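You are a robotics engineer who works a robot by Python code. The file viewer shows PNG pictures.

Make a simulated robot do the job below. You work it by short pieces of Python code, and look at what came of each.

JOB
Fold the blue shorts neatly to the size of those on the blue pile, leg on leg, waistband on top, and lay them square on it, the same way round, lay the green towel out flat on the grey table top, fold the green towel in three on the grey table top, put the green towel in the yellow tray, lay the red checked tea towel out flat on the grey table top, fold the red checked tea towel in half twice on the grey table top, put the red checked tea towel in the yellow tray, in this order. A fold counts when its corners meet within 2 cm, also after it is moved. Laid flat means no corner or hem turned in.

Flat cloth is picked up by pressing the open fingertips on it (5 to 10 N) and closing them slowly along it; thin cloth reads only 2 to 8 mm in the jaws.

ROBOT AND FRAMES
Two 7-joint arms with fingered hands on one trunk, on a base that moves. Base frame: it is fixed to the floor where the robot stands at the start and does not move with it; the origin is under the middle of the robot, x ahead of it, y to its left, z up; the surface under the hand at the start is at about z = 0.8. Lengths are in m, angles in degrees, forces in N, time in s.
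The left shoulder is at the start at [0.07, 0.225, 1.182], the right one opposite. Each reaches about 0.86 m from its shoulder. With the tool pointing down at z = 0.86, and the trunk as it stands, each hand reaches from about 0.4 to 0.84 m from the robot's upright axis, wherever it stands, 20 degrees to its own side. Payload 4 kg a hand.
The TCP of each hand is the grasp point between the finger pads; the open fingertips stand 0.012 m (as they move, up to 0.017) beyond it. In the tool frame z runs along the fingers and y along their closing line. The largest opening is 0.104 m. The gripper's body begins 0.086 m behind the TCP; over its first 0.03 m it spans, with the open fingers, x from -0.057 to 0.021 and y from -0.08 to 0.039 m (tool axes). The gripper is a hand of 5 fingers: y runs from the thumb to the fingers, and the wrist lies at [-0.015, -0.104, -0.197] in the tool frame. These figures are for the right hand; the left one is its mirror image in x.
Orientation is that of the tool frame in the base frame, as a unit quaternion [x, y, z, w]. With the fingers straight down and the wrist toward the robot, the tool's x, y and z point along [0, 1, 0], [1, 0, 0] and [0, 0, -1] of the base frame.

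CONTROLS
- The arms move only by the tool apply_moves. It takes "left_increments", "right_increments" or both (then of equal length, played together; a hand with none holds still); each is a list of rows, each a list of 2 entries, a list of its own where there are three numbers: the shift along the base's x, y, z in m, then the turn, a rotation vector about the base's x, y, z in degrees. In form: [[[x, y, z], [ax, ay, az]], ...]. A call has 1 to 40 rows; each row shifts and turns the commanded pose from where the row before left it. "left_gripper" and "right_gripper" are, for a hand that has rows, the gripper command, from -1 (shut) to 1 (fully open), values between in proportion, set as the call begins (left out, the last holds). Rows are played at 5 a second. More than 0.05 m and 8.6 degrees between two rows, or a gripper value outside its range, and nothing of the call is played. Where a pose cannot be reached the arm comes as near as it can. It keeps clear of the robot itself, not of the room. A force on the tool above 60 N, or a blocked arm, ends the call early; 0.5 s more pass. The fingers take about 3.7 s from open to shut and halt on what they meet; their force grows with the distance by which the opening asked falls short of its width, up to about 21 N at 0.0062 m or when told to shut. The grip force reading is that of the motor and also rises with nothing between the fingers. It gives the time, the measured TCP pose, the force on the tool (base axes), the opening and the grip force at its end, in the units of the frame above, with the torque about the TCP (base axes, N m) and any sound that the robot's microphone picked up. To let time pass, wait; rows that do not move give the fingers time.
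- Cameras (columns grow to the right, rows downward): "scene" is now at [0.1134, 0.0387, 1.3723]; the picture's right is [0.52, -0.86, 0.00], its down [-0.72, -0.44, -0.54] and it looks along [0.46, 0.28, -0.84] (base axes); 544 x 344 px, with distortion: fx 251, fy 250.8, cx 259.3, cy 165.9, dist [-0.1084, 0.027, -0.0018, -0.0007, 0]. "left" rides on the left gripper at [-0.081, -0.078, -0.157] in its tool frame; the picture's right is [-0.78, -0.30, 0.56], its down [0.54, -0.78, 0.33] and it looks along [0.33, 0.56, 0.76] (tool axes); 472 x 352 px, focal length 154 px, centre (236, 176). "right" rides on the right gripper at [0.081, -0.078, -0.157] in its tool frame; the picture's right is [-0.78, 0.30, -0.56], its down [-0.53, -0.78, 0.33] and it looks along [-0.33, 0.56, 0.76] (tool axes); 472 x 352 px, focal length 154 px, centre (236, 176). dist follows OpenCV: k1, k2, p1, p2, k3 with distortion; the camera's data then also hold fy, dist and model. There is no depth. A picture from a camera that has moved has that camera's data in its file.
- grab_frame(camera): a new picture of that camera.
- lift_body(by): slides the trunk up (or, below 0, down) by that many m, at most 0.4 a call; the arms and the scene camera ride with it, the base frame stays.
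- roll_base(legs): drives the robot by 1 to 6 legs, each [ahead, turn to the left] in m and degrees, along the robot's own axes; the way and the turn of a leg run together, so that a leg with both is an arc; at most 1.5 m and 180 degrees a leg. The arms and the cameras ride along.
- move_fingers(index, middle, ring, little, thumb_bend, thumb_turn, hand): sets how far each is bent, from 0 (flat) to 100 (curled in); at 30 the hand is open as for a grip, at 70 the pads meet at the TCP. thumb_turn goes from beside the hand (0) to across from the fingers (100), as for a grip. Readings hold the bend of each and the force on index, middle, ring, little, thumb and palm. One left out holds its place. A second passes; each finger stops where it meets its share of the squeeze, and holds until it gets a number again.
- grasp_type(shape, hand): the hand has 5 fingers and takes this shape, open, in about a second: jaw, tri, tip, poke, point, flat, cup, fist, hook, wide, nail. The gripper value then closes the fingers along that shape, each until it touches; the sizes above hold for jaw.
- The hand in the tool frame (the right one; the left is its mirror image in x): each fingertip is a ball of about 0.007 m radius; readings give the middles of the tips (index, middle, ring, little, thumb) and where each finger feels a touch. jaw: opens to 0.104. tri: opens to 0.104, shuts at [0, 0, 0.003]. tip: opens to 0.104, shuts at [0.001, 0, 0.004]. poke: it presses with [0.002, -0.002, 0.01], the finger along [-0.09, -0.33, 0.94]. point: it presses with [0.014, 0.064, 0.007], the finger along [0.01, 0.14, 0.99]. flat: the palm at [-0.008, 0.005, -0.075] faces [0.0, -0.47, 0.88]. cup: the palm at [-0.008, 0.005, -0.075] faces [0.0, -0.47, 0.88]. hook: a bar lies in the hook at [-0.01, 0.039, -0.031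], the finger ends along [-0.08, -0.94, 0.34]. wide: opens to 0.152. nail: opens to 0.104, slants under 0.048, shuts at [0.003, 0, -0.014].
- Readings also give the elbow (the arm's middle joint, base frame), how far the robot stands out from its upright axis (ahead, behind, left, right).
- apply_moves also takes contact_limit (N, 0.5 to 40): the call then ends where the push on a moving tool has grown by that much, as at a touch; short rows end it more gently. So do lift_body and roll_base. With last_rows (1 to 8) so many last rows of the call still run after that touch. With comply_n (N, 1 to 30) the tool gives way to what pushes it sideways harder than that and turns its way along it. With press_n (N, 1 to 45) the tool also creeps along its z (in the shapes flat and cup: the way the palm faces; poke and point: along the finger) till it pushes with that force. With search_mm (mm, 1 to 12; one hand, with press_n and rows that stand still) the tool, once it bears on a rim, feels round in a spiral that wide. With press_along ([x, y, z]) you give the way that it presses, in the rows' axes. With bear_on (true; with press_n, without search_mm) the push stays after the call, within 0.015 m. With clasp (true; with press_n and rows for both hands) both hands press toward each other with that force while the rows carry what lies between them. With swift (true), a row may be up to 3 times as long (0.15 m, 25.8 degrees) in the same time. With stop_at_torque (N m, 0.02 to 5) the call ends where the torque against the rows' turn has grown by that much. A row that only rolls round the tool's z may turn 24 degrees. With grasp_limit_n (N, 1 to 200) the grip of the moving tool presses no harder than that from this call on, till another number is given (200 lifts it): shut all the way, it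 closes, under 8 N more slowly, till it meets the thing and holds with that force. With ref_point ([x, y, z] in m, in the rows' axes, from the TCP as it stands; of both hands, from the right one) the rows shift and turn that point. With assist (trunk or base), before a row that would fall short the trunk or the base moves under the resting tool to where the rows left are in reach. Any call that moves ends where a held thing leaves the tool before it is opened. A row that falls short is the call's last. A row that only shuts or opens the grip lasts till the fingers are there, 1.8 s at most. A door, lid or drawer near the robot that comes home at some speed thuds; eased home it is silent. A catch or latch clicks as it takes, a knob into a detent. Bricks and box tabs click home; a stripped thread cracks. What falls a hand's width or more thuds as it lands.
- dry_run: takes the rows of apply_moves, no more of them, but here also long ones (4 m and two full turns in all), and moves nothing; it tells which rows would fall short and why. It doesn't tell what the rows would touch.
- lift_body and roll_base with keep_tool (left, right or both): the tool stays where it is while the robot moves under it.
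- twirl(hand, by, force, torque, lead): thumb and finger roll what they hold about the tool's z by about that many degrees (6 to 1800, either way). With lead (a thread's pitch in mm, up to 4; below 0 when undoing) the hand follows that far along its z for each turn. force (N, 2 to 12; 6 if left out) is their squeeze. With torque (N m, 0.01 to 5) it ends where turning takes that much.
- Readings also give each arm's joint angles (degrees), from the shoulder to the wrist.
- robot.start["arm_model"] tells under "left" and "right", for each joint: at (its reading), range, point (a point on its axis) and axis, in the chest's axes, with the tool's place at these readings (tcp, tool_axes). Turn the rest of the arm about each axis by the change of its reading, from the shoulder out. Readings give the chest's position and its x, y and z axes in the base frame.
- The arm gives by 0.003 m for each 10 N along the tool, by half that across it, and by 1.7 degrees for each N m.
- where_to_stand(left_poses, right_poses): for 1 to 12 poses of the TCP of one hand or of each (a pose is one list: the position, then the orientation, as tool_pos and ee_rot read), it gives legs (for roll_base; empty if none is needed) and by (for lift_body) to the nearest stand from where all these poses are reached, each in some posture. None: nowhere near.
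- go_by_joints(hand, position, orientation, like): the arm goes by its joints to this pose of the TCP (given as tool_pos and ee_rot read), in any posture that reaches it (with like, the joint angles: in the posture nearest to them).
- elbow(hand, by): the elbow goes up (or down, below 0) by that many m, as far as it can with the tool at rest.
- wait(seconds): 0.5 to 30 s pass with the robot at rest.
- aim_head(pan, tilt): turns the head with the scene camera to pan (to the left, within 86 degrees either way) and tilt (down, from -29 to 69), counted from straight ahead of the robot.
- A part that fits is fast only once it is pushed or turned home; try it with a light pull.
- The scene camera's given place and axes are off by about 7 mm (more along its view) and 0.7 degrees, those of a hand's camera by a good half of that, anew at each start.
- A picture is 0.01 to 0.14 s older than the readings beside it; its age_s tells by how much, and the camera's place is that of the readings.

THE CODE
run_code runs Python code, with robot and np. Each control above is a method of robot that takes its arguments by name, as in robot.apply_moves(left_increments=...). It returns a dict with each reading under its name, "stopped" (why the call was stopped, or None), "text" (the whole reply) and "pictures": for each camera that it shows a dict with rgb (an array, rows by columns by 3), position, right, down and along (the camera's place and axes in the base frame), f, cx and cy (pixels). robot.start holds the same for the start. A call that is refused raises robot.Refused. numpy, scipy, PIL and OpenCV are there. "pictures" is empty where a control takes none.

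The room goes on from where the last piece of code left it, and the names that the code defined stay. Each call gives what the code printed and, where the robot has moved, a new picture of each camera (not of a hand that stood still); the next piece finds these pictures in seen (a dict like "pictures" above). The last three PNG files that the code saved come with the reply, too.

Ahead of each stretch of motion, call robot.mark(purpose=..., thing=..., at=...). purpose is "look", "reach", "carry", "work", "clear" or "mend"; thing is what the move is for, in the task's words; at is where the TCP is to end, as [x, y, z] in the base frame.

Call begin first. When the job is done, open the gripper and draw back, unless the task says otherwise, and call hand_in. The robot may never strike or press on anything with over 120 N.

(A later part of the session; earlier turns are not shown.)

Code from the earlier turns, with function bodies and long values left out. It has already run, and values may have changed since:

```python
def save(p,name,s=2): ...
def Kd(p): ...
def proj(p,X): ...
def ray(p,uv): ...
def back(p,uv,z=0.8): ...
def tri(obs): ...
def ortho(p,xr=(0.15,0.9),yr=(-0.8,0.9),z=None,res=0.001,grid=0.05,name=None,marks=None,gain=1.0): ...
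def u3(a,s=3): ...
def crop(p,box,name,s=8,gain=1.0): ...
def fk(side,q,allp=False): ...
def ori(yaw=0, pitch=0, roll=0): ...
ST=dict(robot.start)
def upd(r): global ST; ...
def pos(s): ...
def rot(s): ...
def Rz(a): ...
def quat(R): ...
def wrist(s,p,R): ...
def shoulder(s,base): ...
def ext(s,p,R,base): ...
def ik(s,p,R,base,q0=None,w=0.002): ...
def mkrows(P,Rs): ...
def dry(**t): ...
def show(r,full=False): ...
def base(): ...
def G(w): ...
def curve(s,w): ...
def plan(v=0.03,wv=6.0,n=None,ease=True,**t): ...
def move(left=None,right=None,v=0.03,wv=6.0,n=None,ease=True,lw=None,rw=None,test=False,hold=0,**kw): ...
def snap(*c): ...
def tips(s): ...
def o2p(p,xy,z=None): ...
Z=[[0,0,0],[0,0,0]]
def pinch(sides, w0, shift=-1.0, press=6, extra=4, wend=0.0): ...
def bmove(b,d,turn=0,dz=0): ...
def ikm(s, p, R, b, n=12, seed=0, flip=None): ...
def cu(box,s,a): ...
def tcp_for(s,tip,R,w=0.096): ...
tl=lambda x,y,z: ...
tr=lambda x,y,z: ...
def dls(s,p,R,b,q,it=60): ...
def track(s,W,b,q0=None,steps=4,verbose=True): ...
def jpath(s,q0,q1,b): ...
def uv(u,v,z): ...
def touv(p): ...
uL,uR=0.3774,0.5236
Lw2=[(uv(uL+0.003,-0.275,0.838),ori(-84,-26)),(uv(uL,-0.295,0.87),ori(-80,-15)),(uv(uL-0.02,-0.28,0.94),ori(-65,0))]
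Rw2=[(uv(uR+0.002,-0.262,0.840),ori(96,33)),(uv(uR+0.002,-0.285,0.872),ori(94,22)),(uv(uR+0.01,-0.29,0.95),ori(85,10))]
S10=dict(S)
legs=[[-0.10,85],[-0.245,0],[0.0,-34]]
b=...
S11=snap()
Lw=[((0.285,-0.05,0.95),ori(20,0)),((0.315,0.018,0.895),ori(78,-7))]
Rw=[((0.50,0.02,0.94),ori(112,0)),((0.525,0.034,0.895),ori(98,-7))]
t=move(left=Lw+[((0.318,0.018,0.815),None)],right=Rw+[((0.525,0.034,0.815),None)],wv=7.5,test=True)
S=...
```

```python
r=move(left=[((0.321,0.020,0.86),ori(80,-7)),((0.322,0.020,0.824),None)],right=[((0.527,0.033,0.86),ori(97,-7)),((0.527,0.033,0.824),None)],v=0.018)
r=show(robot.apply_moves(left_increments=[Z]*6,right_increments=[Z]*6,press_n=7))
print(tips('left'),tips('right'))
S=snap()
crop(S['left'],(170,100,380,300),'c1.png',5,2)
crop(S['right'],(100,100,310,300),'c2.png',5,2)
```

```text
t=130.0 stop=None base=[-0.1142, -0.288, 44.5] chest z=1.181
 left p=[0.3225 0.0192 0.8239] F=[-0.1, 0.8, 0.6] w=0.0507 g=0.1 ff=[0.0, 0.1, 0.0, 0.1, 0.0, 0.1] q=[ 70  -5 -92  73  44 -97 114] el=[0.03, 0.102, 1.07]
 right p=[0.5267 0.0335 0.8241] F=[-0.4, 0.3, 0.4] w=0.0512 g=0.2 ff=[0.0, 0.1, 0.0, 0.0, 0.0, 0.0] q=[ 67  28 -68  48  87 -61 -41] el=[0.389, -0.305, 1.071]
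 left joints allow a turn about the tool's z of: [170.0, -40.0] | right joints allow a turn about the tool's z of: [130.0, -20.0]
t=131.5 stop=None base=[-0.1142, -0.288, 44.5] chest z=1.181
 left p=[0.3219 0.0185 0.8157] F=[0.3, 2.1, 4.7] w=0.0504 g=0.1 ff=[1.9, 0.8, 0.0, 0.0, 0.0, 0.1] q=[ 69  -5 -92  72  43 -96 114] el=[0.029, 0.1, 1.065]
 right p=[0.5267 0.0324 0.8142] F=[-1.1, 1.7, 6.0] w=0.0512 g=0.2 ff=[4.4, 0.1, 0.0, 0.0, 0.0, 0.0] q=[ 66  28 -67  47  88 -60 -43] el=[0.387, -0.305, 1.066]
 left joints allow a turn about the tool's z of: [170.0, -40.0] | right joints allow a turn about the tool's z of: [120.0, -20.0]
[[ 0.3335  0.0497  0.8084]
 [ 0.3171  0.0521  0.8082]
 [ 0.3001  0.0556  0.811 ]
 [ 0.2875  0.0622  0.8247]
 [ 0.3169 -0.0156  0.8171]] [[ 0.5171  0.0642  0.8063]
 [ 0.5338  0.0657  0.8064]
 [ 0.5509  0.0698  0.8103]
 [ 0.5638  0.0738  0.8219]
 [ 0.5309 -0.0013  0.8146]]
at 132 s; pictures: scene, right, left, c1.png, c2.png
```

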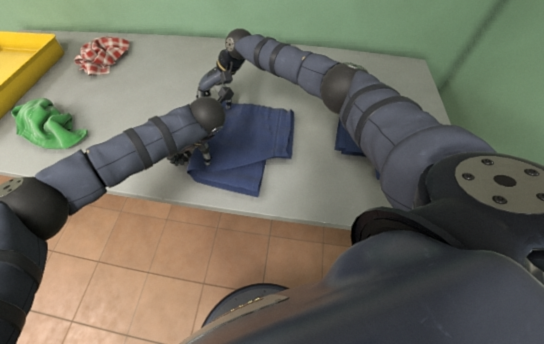

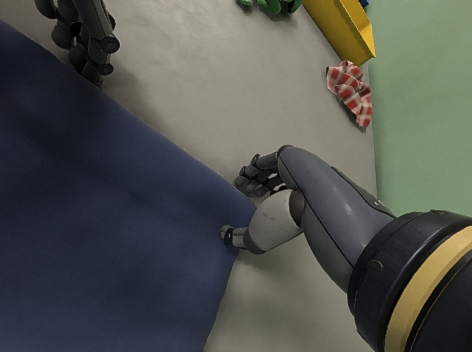

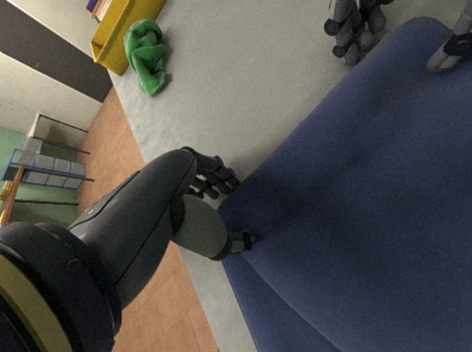

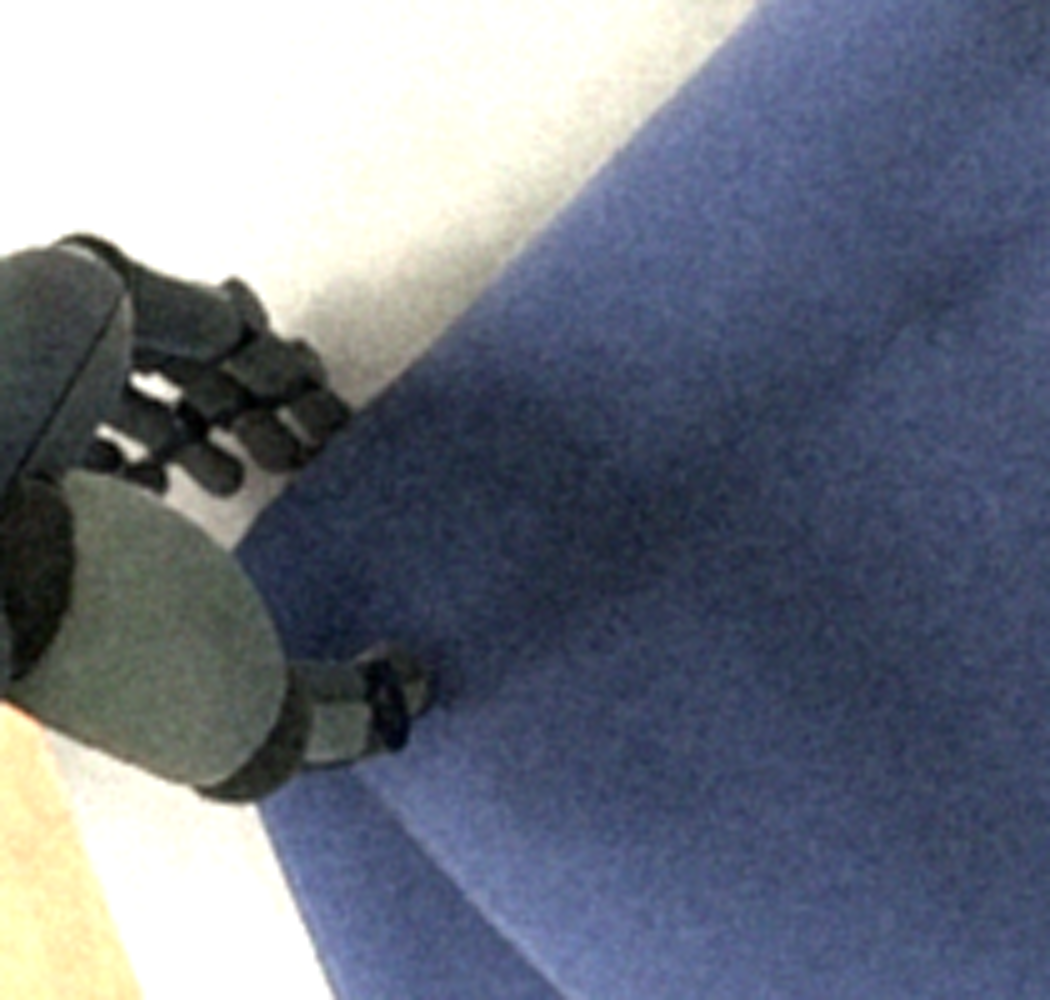

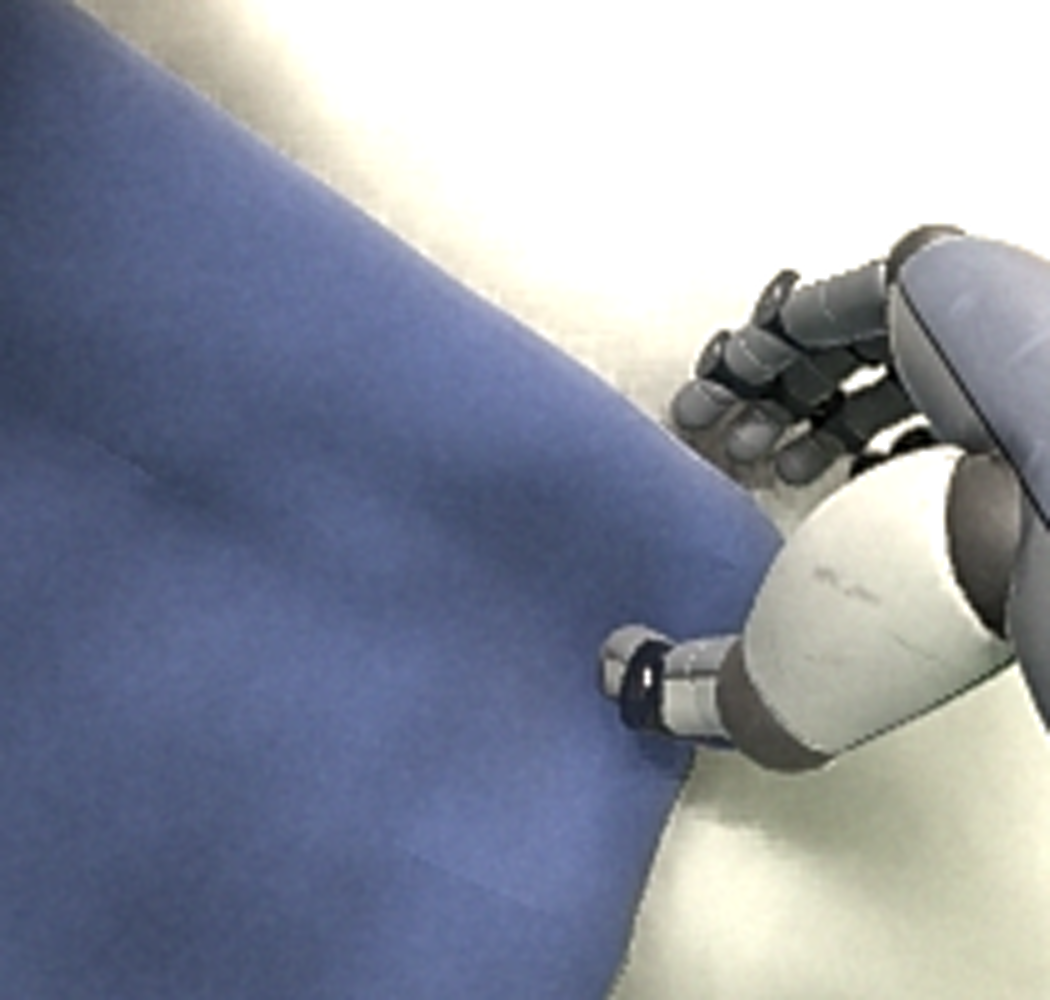

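```python
r=pinch(['left','right'],0.051,shift=-1,press=5)
gL,gR=pos('left').copy(),pos('right').copy(); RL0,RR0=rot('left'),rot('right')
S12=snap()
robot.mark(purpose='carry',thing='folded blue shorts',at=[0.63,-0.59,0.86])
vv=np.array([-0.078,0.997,0]);zz=np.array([0,0,1.])
r=move(left=[(gL-0.008*vv+0.03*zz,None),(gL-0.04*vv+0.09*zz,ori(80,0))],right=[(gR-0.008*vv+0.03*zz,None),(gR-0.04*vv+0.09*zz,ori(97,0))],v=0.015)
S=snap()
crop(S['left'],(170,20,472,350),'c1.png',3,2)
crop(S['right'],(0,20,310,350),'c2.png',3,2)
crop(S['scene'],(140,60,340,220),'c3.png',6,1.6)
```

```text
t=134.6 stop=None base=[-0.1142, -0.288, 44.5] chest z=1.181
 left p=[ 0.3184 -0.0037  0.8168] F=[1.2, 3.3, 5.2] w=0.0021 g=21.2 ff=[0.0, 0.0, 0.0, 0.0, 0.0, 0.0] q=[ 68  -6 -92  74  43 -98 116] el=[0.034, 0.091, 1.062]
 right p=[0.5284 0.01   0.8159] F=[-1.2, -1.1, 5.8] w=0.0018 g=21.2 ff=[0.0, 0.0, 0.0, 0.0, 0.0, 0.1] q=[ 64  32 -67  53  87 -60 -41] el=[0.393, -0.33, 1.064]
 left joints allow a turn about the tool's z of: [100.0, -30.0] | right joints allow a turn about the tool's z of: [130.0, -20.0]
t=138.1 stop=None base=[-0.1142, -0.288, 44.5] chest z=1.181
 left p=[ 0.3222 -0.0445  0.904 ] F=[-0.5, 2.6, -0.8] w=0.0018 g=21.0 ff=[0.1, 0.0, 0.0, 0.0, 0.0, 0.1] q=[  78  -13  -92   79   48 -110  122] el=[0.064, 0.071, 1.115]
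 right p=[ 0.5326 -0.0302  0.9023] F=[-0.3, 0.4, -0.1] w=0.0000 g=21.2 ff=[0.0, 0.0, 0.0, 0.0, 0.0, 0.0] q=[ 65  46 -61  71  91 -63 -37] el=[0.41, -0.403, 1.086]
 left joints allow a turn about the tool's z of: [200.0, -20.0] | right joints allow a turn about the tool's z of: [170.0, -50.0]
at 139 s; pictures: scene, right, left, c1.png, c2.png, c3.png
```

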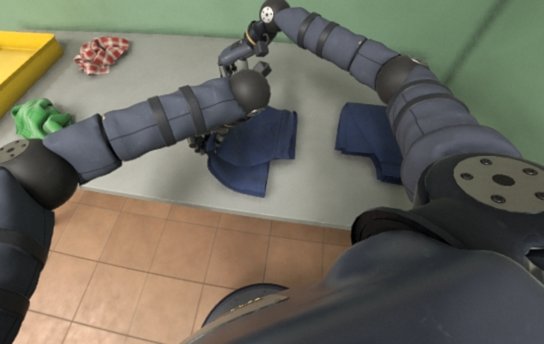

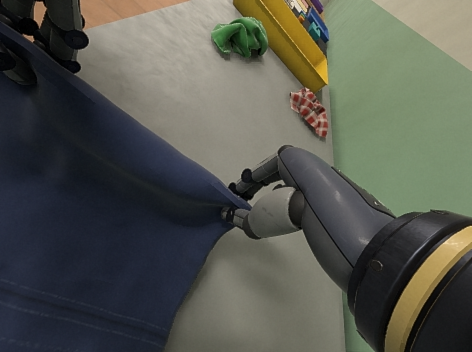

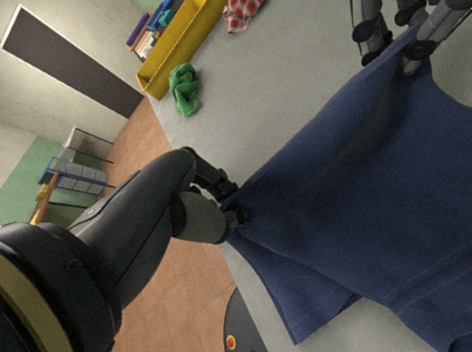

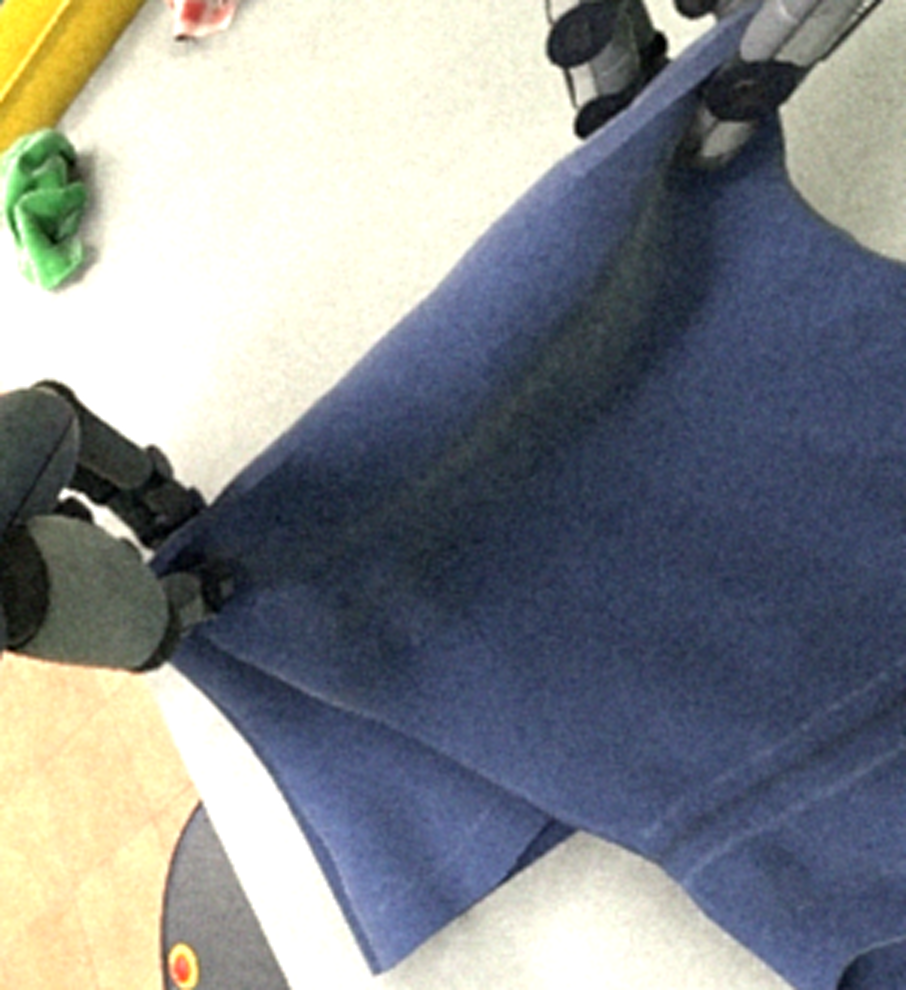

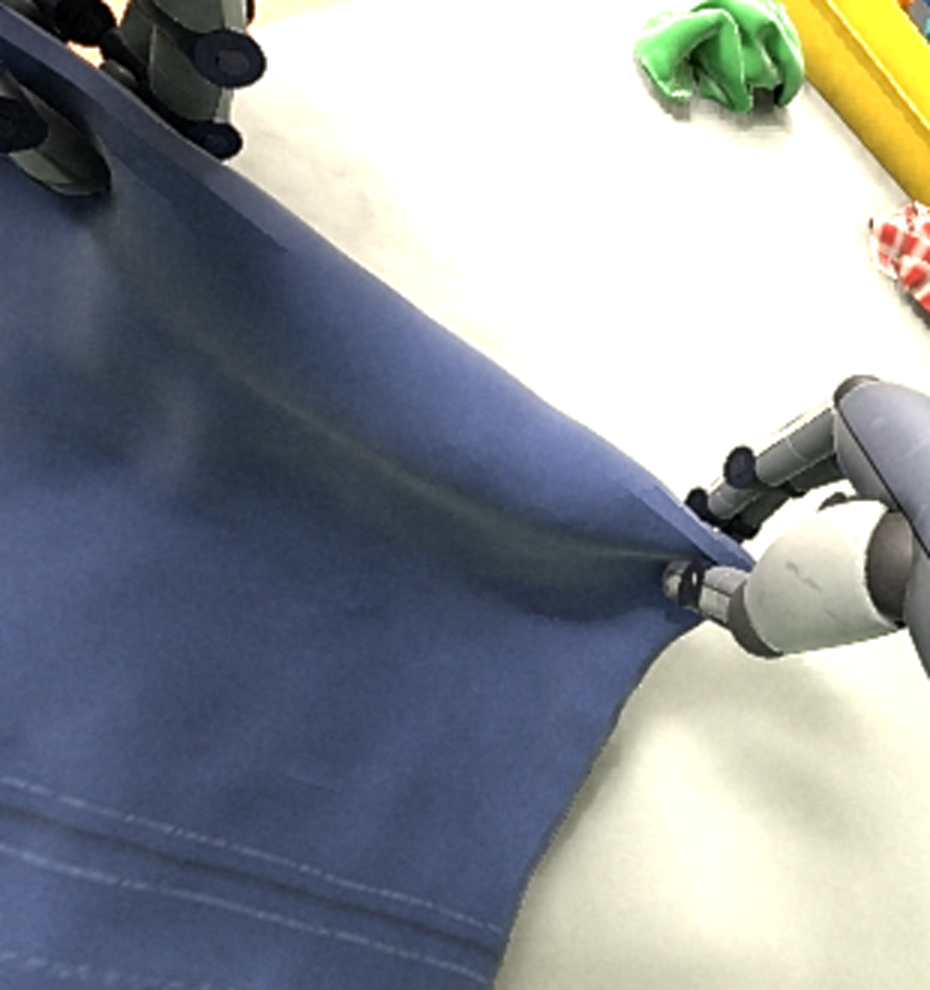

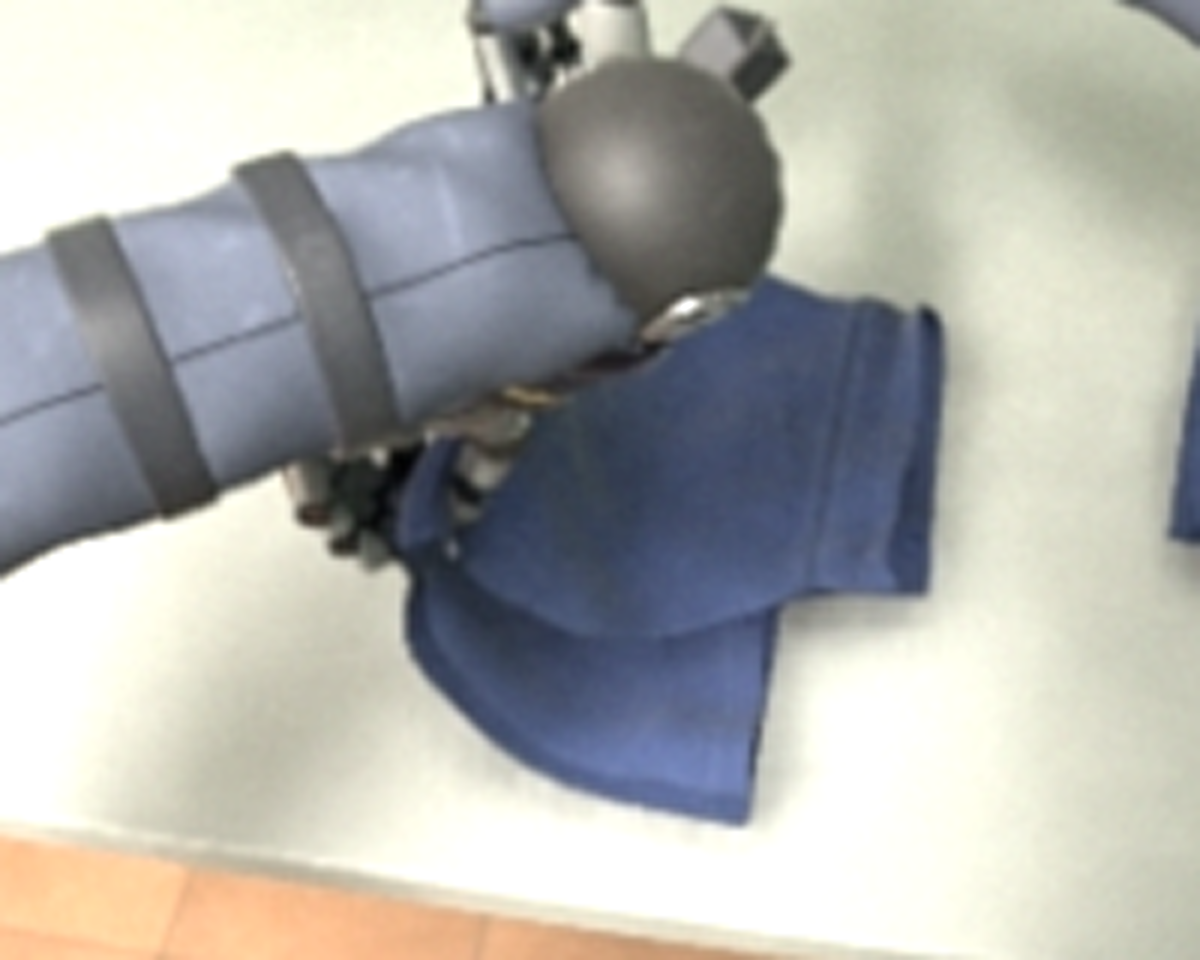

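```python
ortho(S11['left'],name='o1.png',xr=(0.3,0.75),yr=(-0.75,-0.25),z=0.833,res=0.0005,gain=2)
ortho(S10['left'],name='o2.png',xr=(0.3,0.75),yr=(-0.75,-0.25),z=0.833,res=0.0005,gain=2)
ortho(S10['scene'],name='o3.png',xr=(0.3,0.75),yr=(-0.75,-0.25),z=0.833,res=0.0005,gain=1.7)
```

```text
at 139 s; pictures: o1.png, o2.png, o3.png
```

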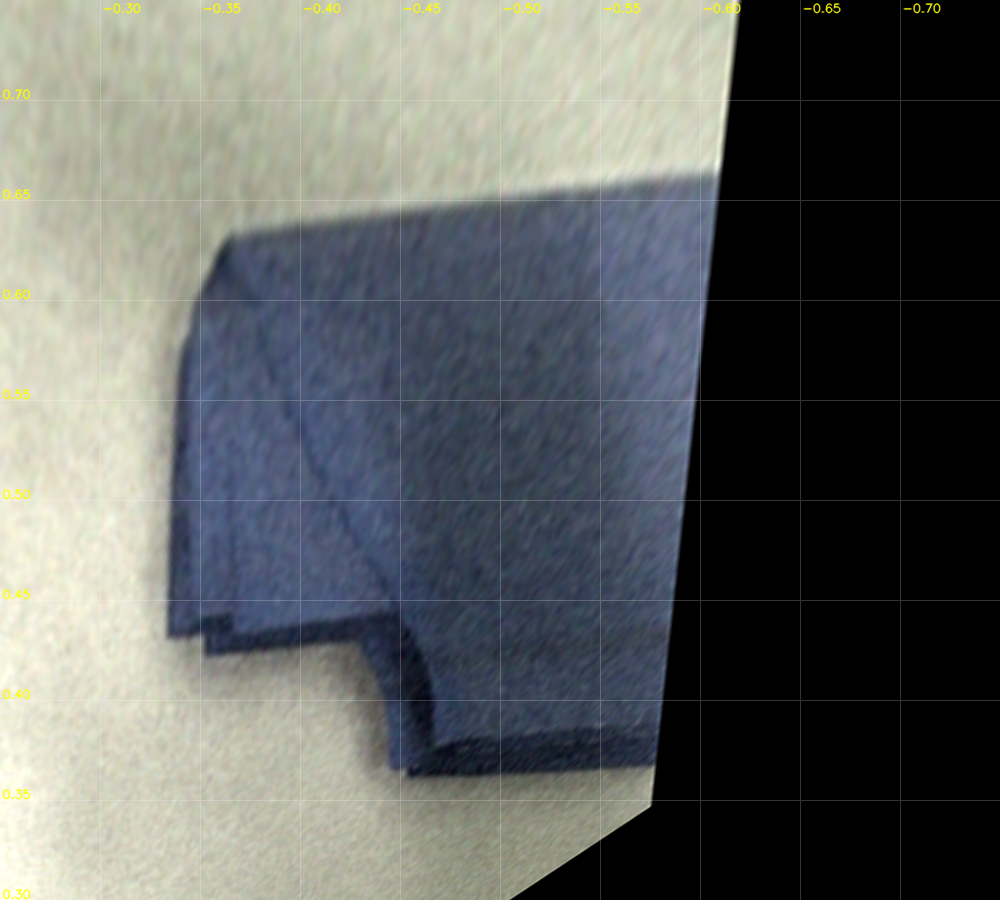

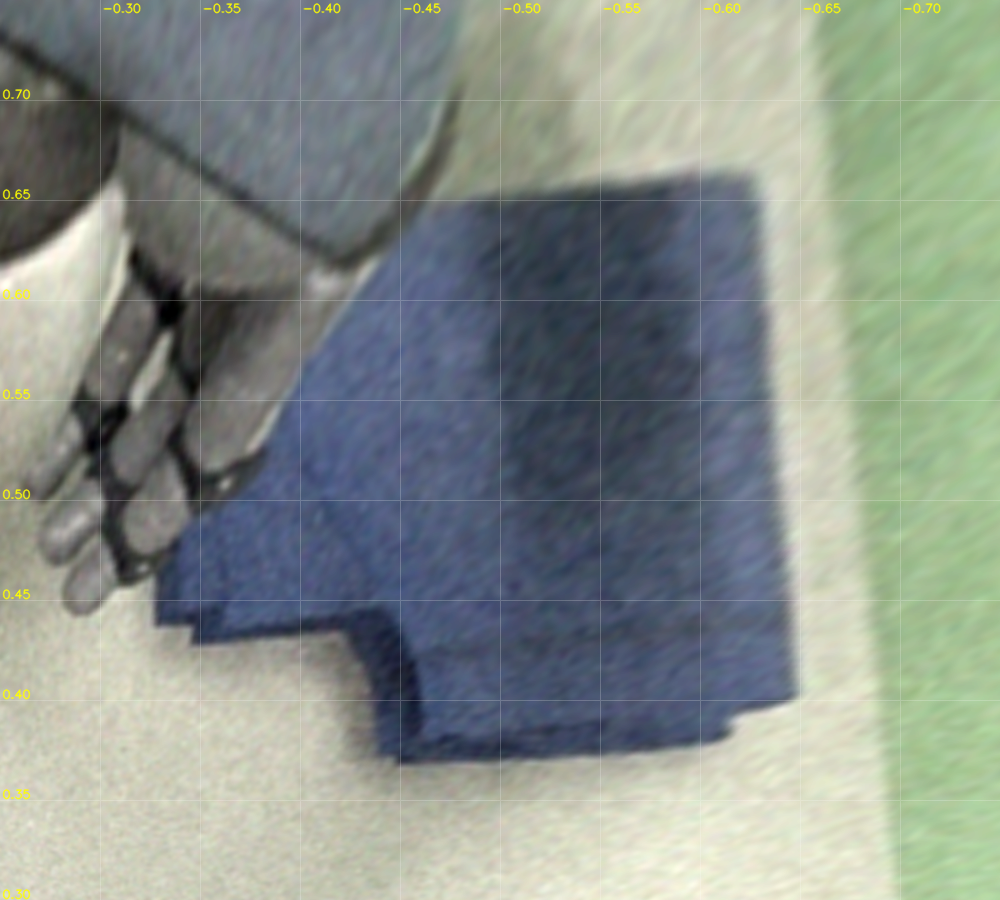

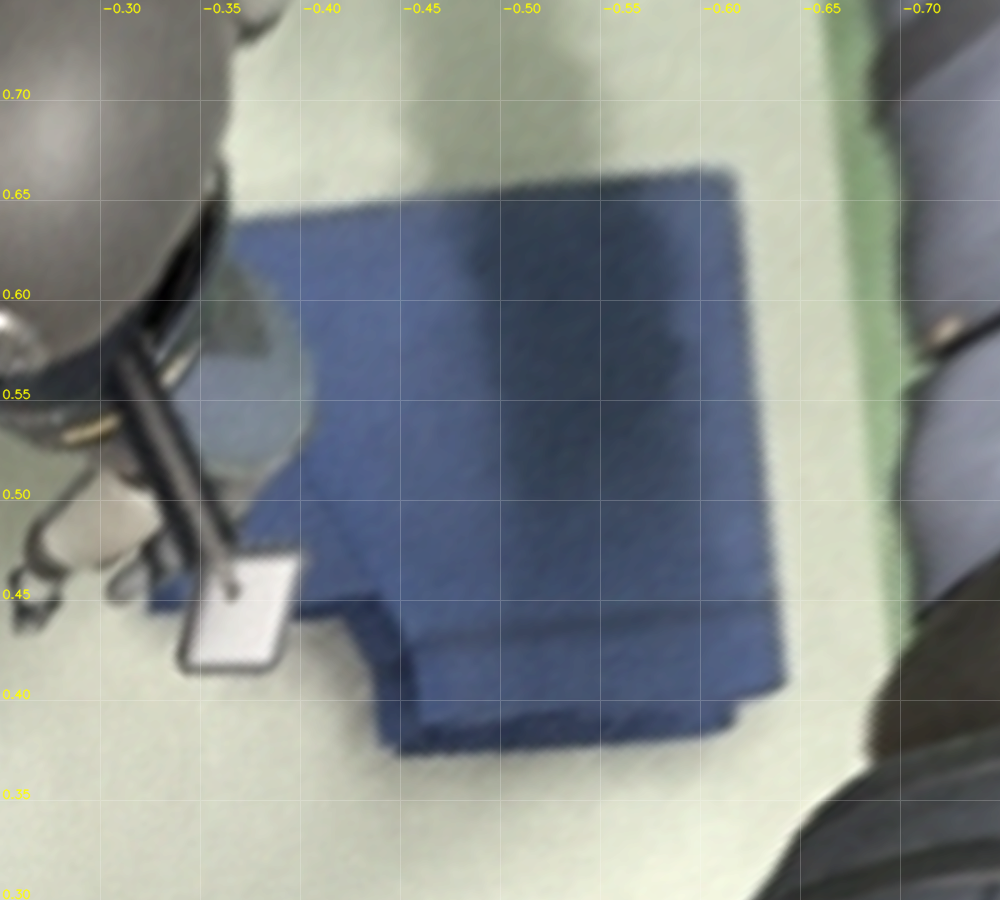

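```python
ang=-89.0
def Tp(p): return Rz(ang)@(np.array(p)-[0.559,0.050,0])+[0.660,-0.620,0]
tL,tR=Tp(gL),Tp(gR); print(tL,tR)
mid=(gL+gR)/2; half=(gR-gL)/2; half[2]=0
def pair(c,a,pit=0,dl=0):
    c=np.array(c,float); return (c-Rz(a)@half,ori(80+a+dl,pit)),(c+Rz(a)@half,ori(97+a,pit))
W=[pair((0.432,-0.06,0.98),-6,3),pair((0.44,-0.07,1.06),-18,6),pair((0.43,-0.06,1.10),-33,8)]
Lw=[w[0] for w in W];Rw=[w[1] for w in W]
t=move(left=Lw,right=Rw,v=0.022,test=True)
b=base(); b2=bmove(b,0.04,-56)
print(b2)
c2=Rz(-56)@(np.array([0.43,-0.06,0])-[b[0],b[1],0])+[b2[0],b2[1],0]; print(c2,(tL+tR)/2)
ql=track('left',Lw,b); qr=track('right',Rw,b)
W2=[pair((c2[0],c2[1],1.10),-89,8),pair((0.46,-0.51,1.04),-89,5),pair((*((tL+tR)/2)[:2],0.855),-89,-7)]
ql=track('left',[w[0] for w in W2],b2,ql); qr=track('right',[w[1] for w in W2],b2,qr)
```

```text
[ 0.6021 -0.3804  0.8168] [ 0.6195 -0.5901  0.8159]
13 rows: every row is in reach
(np.float64(-0.07735565437260901), np.float64(-0.27708620761211966), -11.5, 1.1808)
[ 0.416  -0.6008  0.    ] [ 0.6108 -0.4852  0.8163]
   left [ 0.33 -0.06  0.98] [ 102  -16 -102   82   71 -100  125] err 0.000/0.000 ext 0.51 elbow [0.07 0.06 1.24]
   left [ 0.34 -0.04  1.06] [111 -11 -98  86  72 -96 112] err 0.000/0.000 ext 0.50 elbow [0.05 0.07 1.29]
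   left [ 0.34 -0.01  1.1 ] [115  -1 -98  93  70 -86  98] err 0.000/0.000 ext 0.47 elbow [0.01 0.11 1.32]
   right [ 0.54 -0.06  0.98] [ 68  55 -58  82  92 -65 -27] err 0.000/0.000 ext 0.51 elbow [ 0.41 -0.45  1.11]
   right [ 0.54 -0.1   1.06] [ 73  62 -55  91  89 -67 -10] err 0.000/0.000 ext 0.48 elbow [ 0.41 -0.49  1.14]
   right [ 0.52 -0.11  1.1 ] [ 77  67 -55 103  79 -69  15] err 0.000/0.000 ext 0.43 elbow [ 0.4  -0.51  1.16]
   left [ 0.41 -0.5   1.1 ] [116  -1 -98  93  71 -85  98] err 0.000/0.000 ext 0.47 elbow [ 0.32 -0.16  1.32]
   left [ 0.45 -0.41  1.04] [ 110   15 -104  104   65  -79   97] err 0.000/0.000 ext 0.43 elbow [ 0.35 -0.07  1.29]
   left [ 0.6  -0.38  0.86] [  86    9 -107   59   68  -57   64] err 0.000/0.000 ext 0.58 elbow [ 0.36 -0.1   1.15]
   right [ 0.42 -0.71  1.1 ] [ 77  67 -56 103  79 -69  15] err 0.000/0.000 ext 0.43 elbow [ 0.03 -0.83  1.16]
   right [ 0.47 -0.61  1.04] [ 76  54 -62 103  66 -70  28] err 0.000/0.000 ext 0.43 elbow [ 0.1  -0.8   1.14]
   right [ 0.62 -0.59  0.86] [ 73  16 -70  39  67 -56   1] err 0.000/0.000 ext 0.62 elbow [ 0.23 -0.65  1.09]
at 139 s; pictures: scene
```

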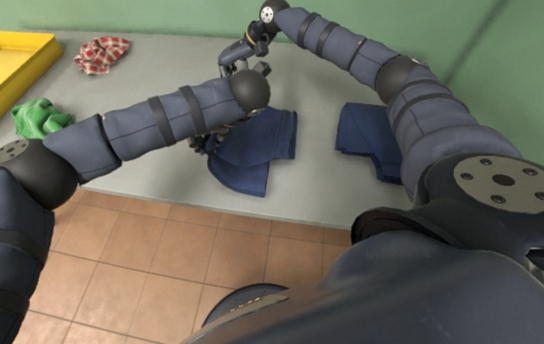

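```python
b2=bmove(b,0.075,-44)
cpre=Rz(44)@(np.array([0.43,-0.503,0])-[b2[0],b2[1],0])+[b[0],b[1],0]; print(b2,cpre)
W=[pair((0.432,-0.06,0.98),-6,3),pair((0.43,-0.085,1.06),-22,6),pair((cpre[0],cpre[1],1.095),-45,8)]
Lw=[w[0] for w in W];Rw=[w[1] for w in W]
t=move(left=Lw,right=Rw,v=0.02,wv=4,test=True)
if 'every row' in t:
    r=move(left=Lw,right=Rw,v=0.02,wv=4)
    b=base()
    for s in ['left','right']:
        print(s,'elbow after',Rz(-44)@(np.array(ST[s+'_elbow'])-[b[0],b[1],0])+[b2[0],b2[1],0])
    S=snap(); save(S['scene'],'s.png',2); crop(S['left'],(170,20,472,350),'c1.png',3,2); crop(S['right'],(0,20,310,350),'c2.png',3,2)
```

```text
(np.float64(-0.04659917782015953), np.float64(-0.25999882262553814), 0.5, 1.1808) [ 0.3974 -0.1317  0.    ]
17 rows: every row is in reach
t=142.5 stop=None base=[-0.1142, -0.288, 44.5] chest z=1.181
 left p=[ 0.3185 -0.0624  1.0954] F=[1.5, 0.6, -0.6] w=0.0021 g=21.4 ff=[0.0, 0.0, 0.0, 0.0, 0.0, 0.0] q=[107   0 -88 101  62 -90  93] el=[0.018, 0.124, 1.28]
 right p=[ 0.476  -0.2021  1.0952] F=[-0.2, 2.6, -1.8] w=0.0000 g=21.5 ff=[0.1, 0.0, 0.0, 0.0, 0.1, 0.0] q=[ 73  85 -53 123  77 -69  32] el=[0.354, -0.604, 1.18]
 left joints allow a turn about the tool's z of: [170.0, -60.0] | right joints allow a turn about the tool's z of: [150.0, -200.0]
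left elbow after [ 0.3347 -0.0555  1.28  ]
right elbow after [ 0.0707 -0.8125  1.18  ]
at 144 s; pictures: scene, right, left, s.png, c1.png, c2.png
```

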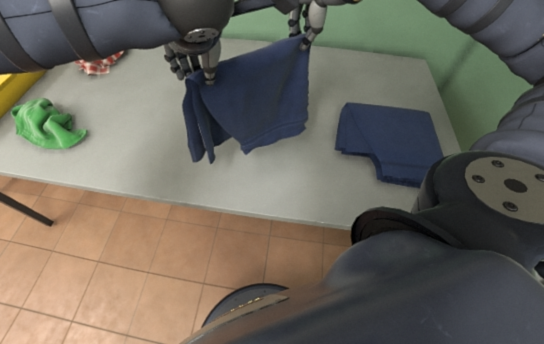

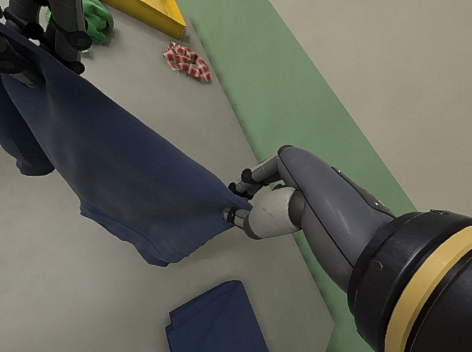

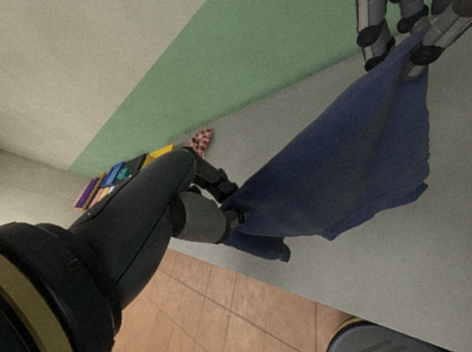

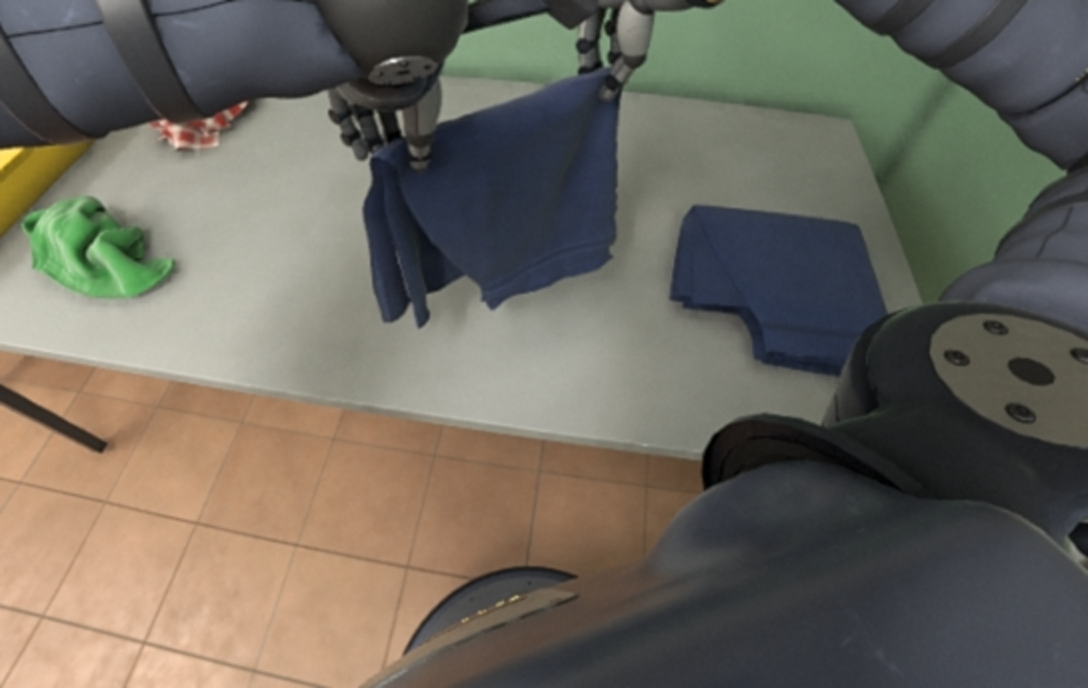

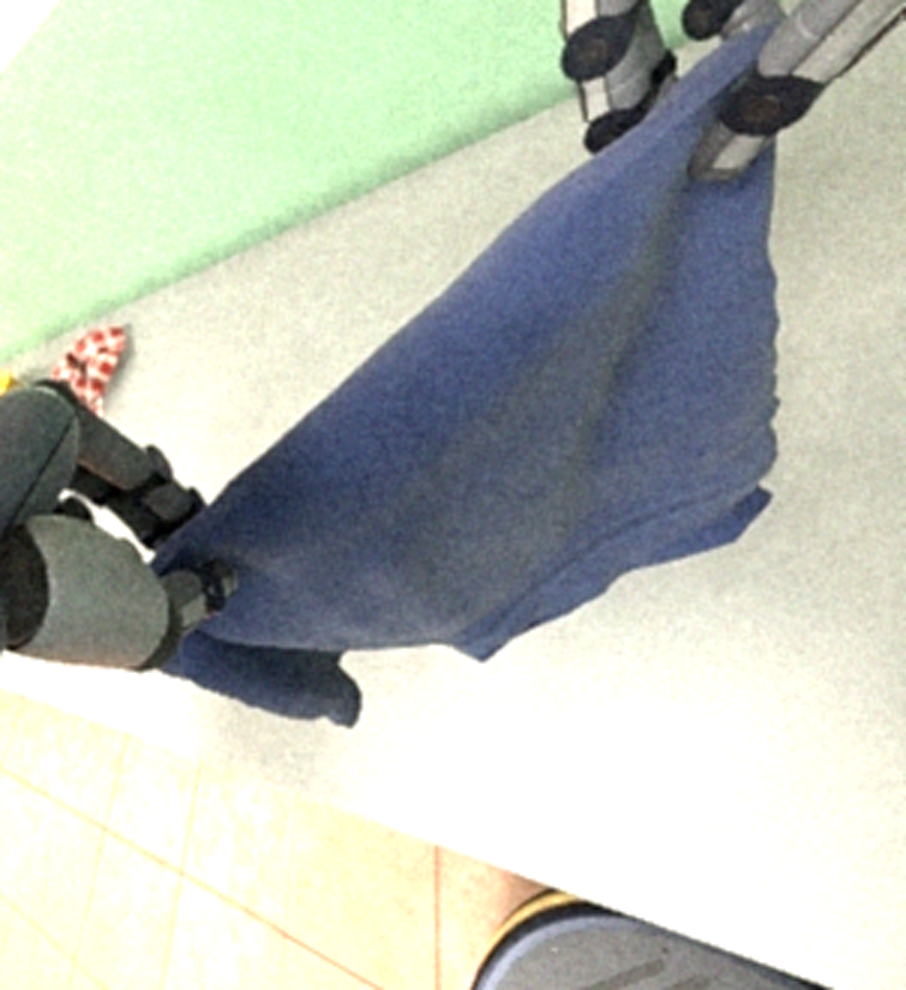

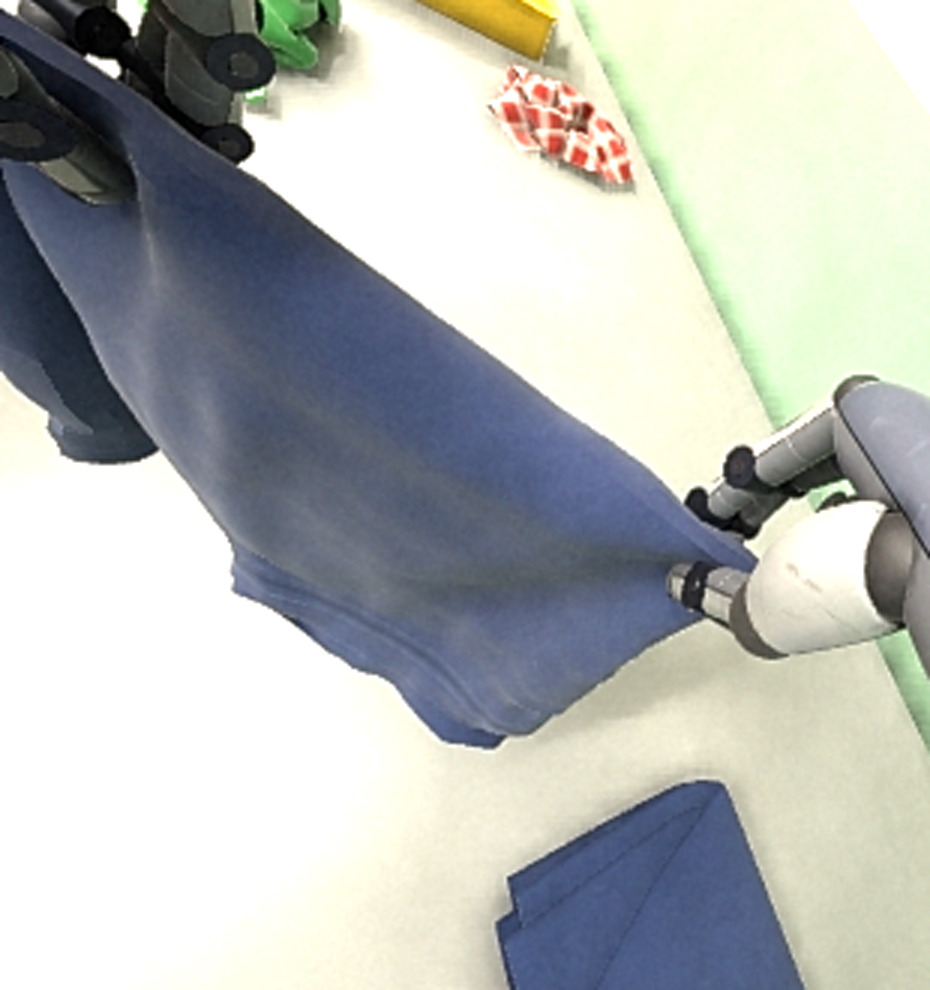

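```python
r=show(robot.elbow(hand='right',by=-0.12))
b=base()
ea=Rz(-44)@(np.array(ST['right_elbow'])-[b[0],b[1],0])+[b2[0],b2[1],0]; print(ea)
if ea[1]>-0.80:
    r=show(robot.roll_base(legs=[[0.075,-44]]))
    S=snap(); save(S['scene'],'s.png',2); crop(S['left'],(170,20,472,350),'c1.png',3,2); crop(S['right'],(0,20,310,350),'c2.png',3,2)
```

```text
t=147.1 stop=None base=[-0.1142, -0.288, 44.5] chest z=1.181
 left p=[ 0.3188 -0.0617  1.095 ] F=[1.5, 0.3, -1.1] w=0.0021 g=21.2 ff=[0.0, 0.1, 0.1, 0.1, 0.0, 0.0] q=[107   0 -88 101  62 -90  93] el=[0.018, 0.124, 1.28]
 right p=[ 0.4763 -0.2007  1.0947] F=[0.1, 0.7, -2.3] w=0.0000 g=21.3 ff=[0.0, 0.1, 0.0, 0.0, 0.1, 0.1] q=[ 34  60   2 123  65 -95  23] el=[0.37, -0.531, 1.057]
[ 0.1329 -0.7712  1.057 ]
t=150.0 stop=None base=[-0.0459, -0.2632, 0.8] chest z=1.181
 left p=[ 0.4238 -0.3951  1.0954] F=[1.2, -0.6, -0.9] w=0.0003 g=21.3 ff=[0.0, 0.0, 0.0, 0.0, 0.0, 0.0] q=[107   0 -88 101  62 -91  93] el=[0.336, -0.054, 1.28]
 right p=[ 0.4423 -0.6053  1.0952] F=[0.4, 0.5, -2.5] w=0.0000 g=21.5 ff=[0.0, 0.1, 0.0, 0.0, 0.1, 0.0] q=[ 34  60   1 123  65 -95  23] el=[0.138, -0.771, 1.058]
at 152 s; pictures: scene, right, left, s.png, c1.png, c2.png
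```

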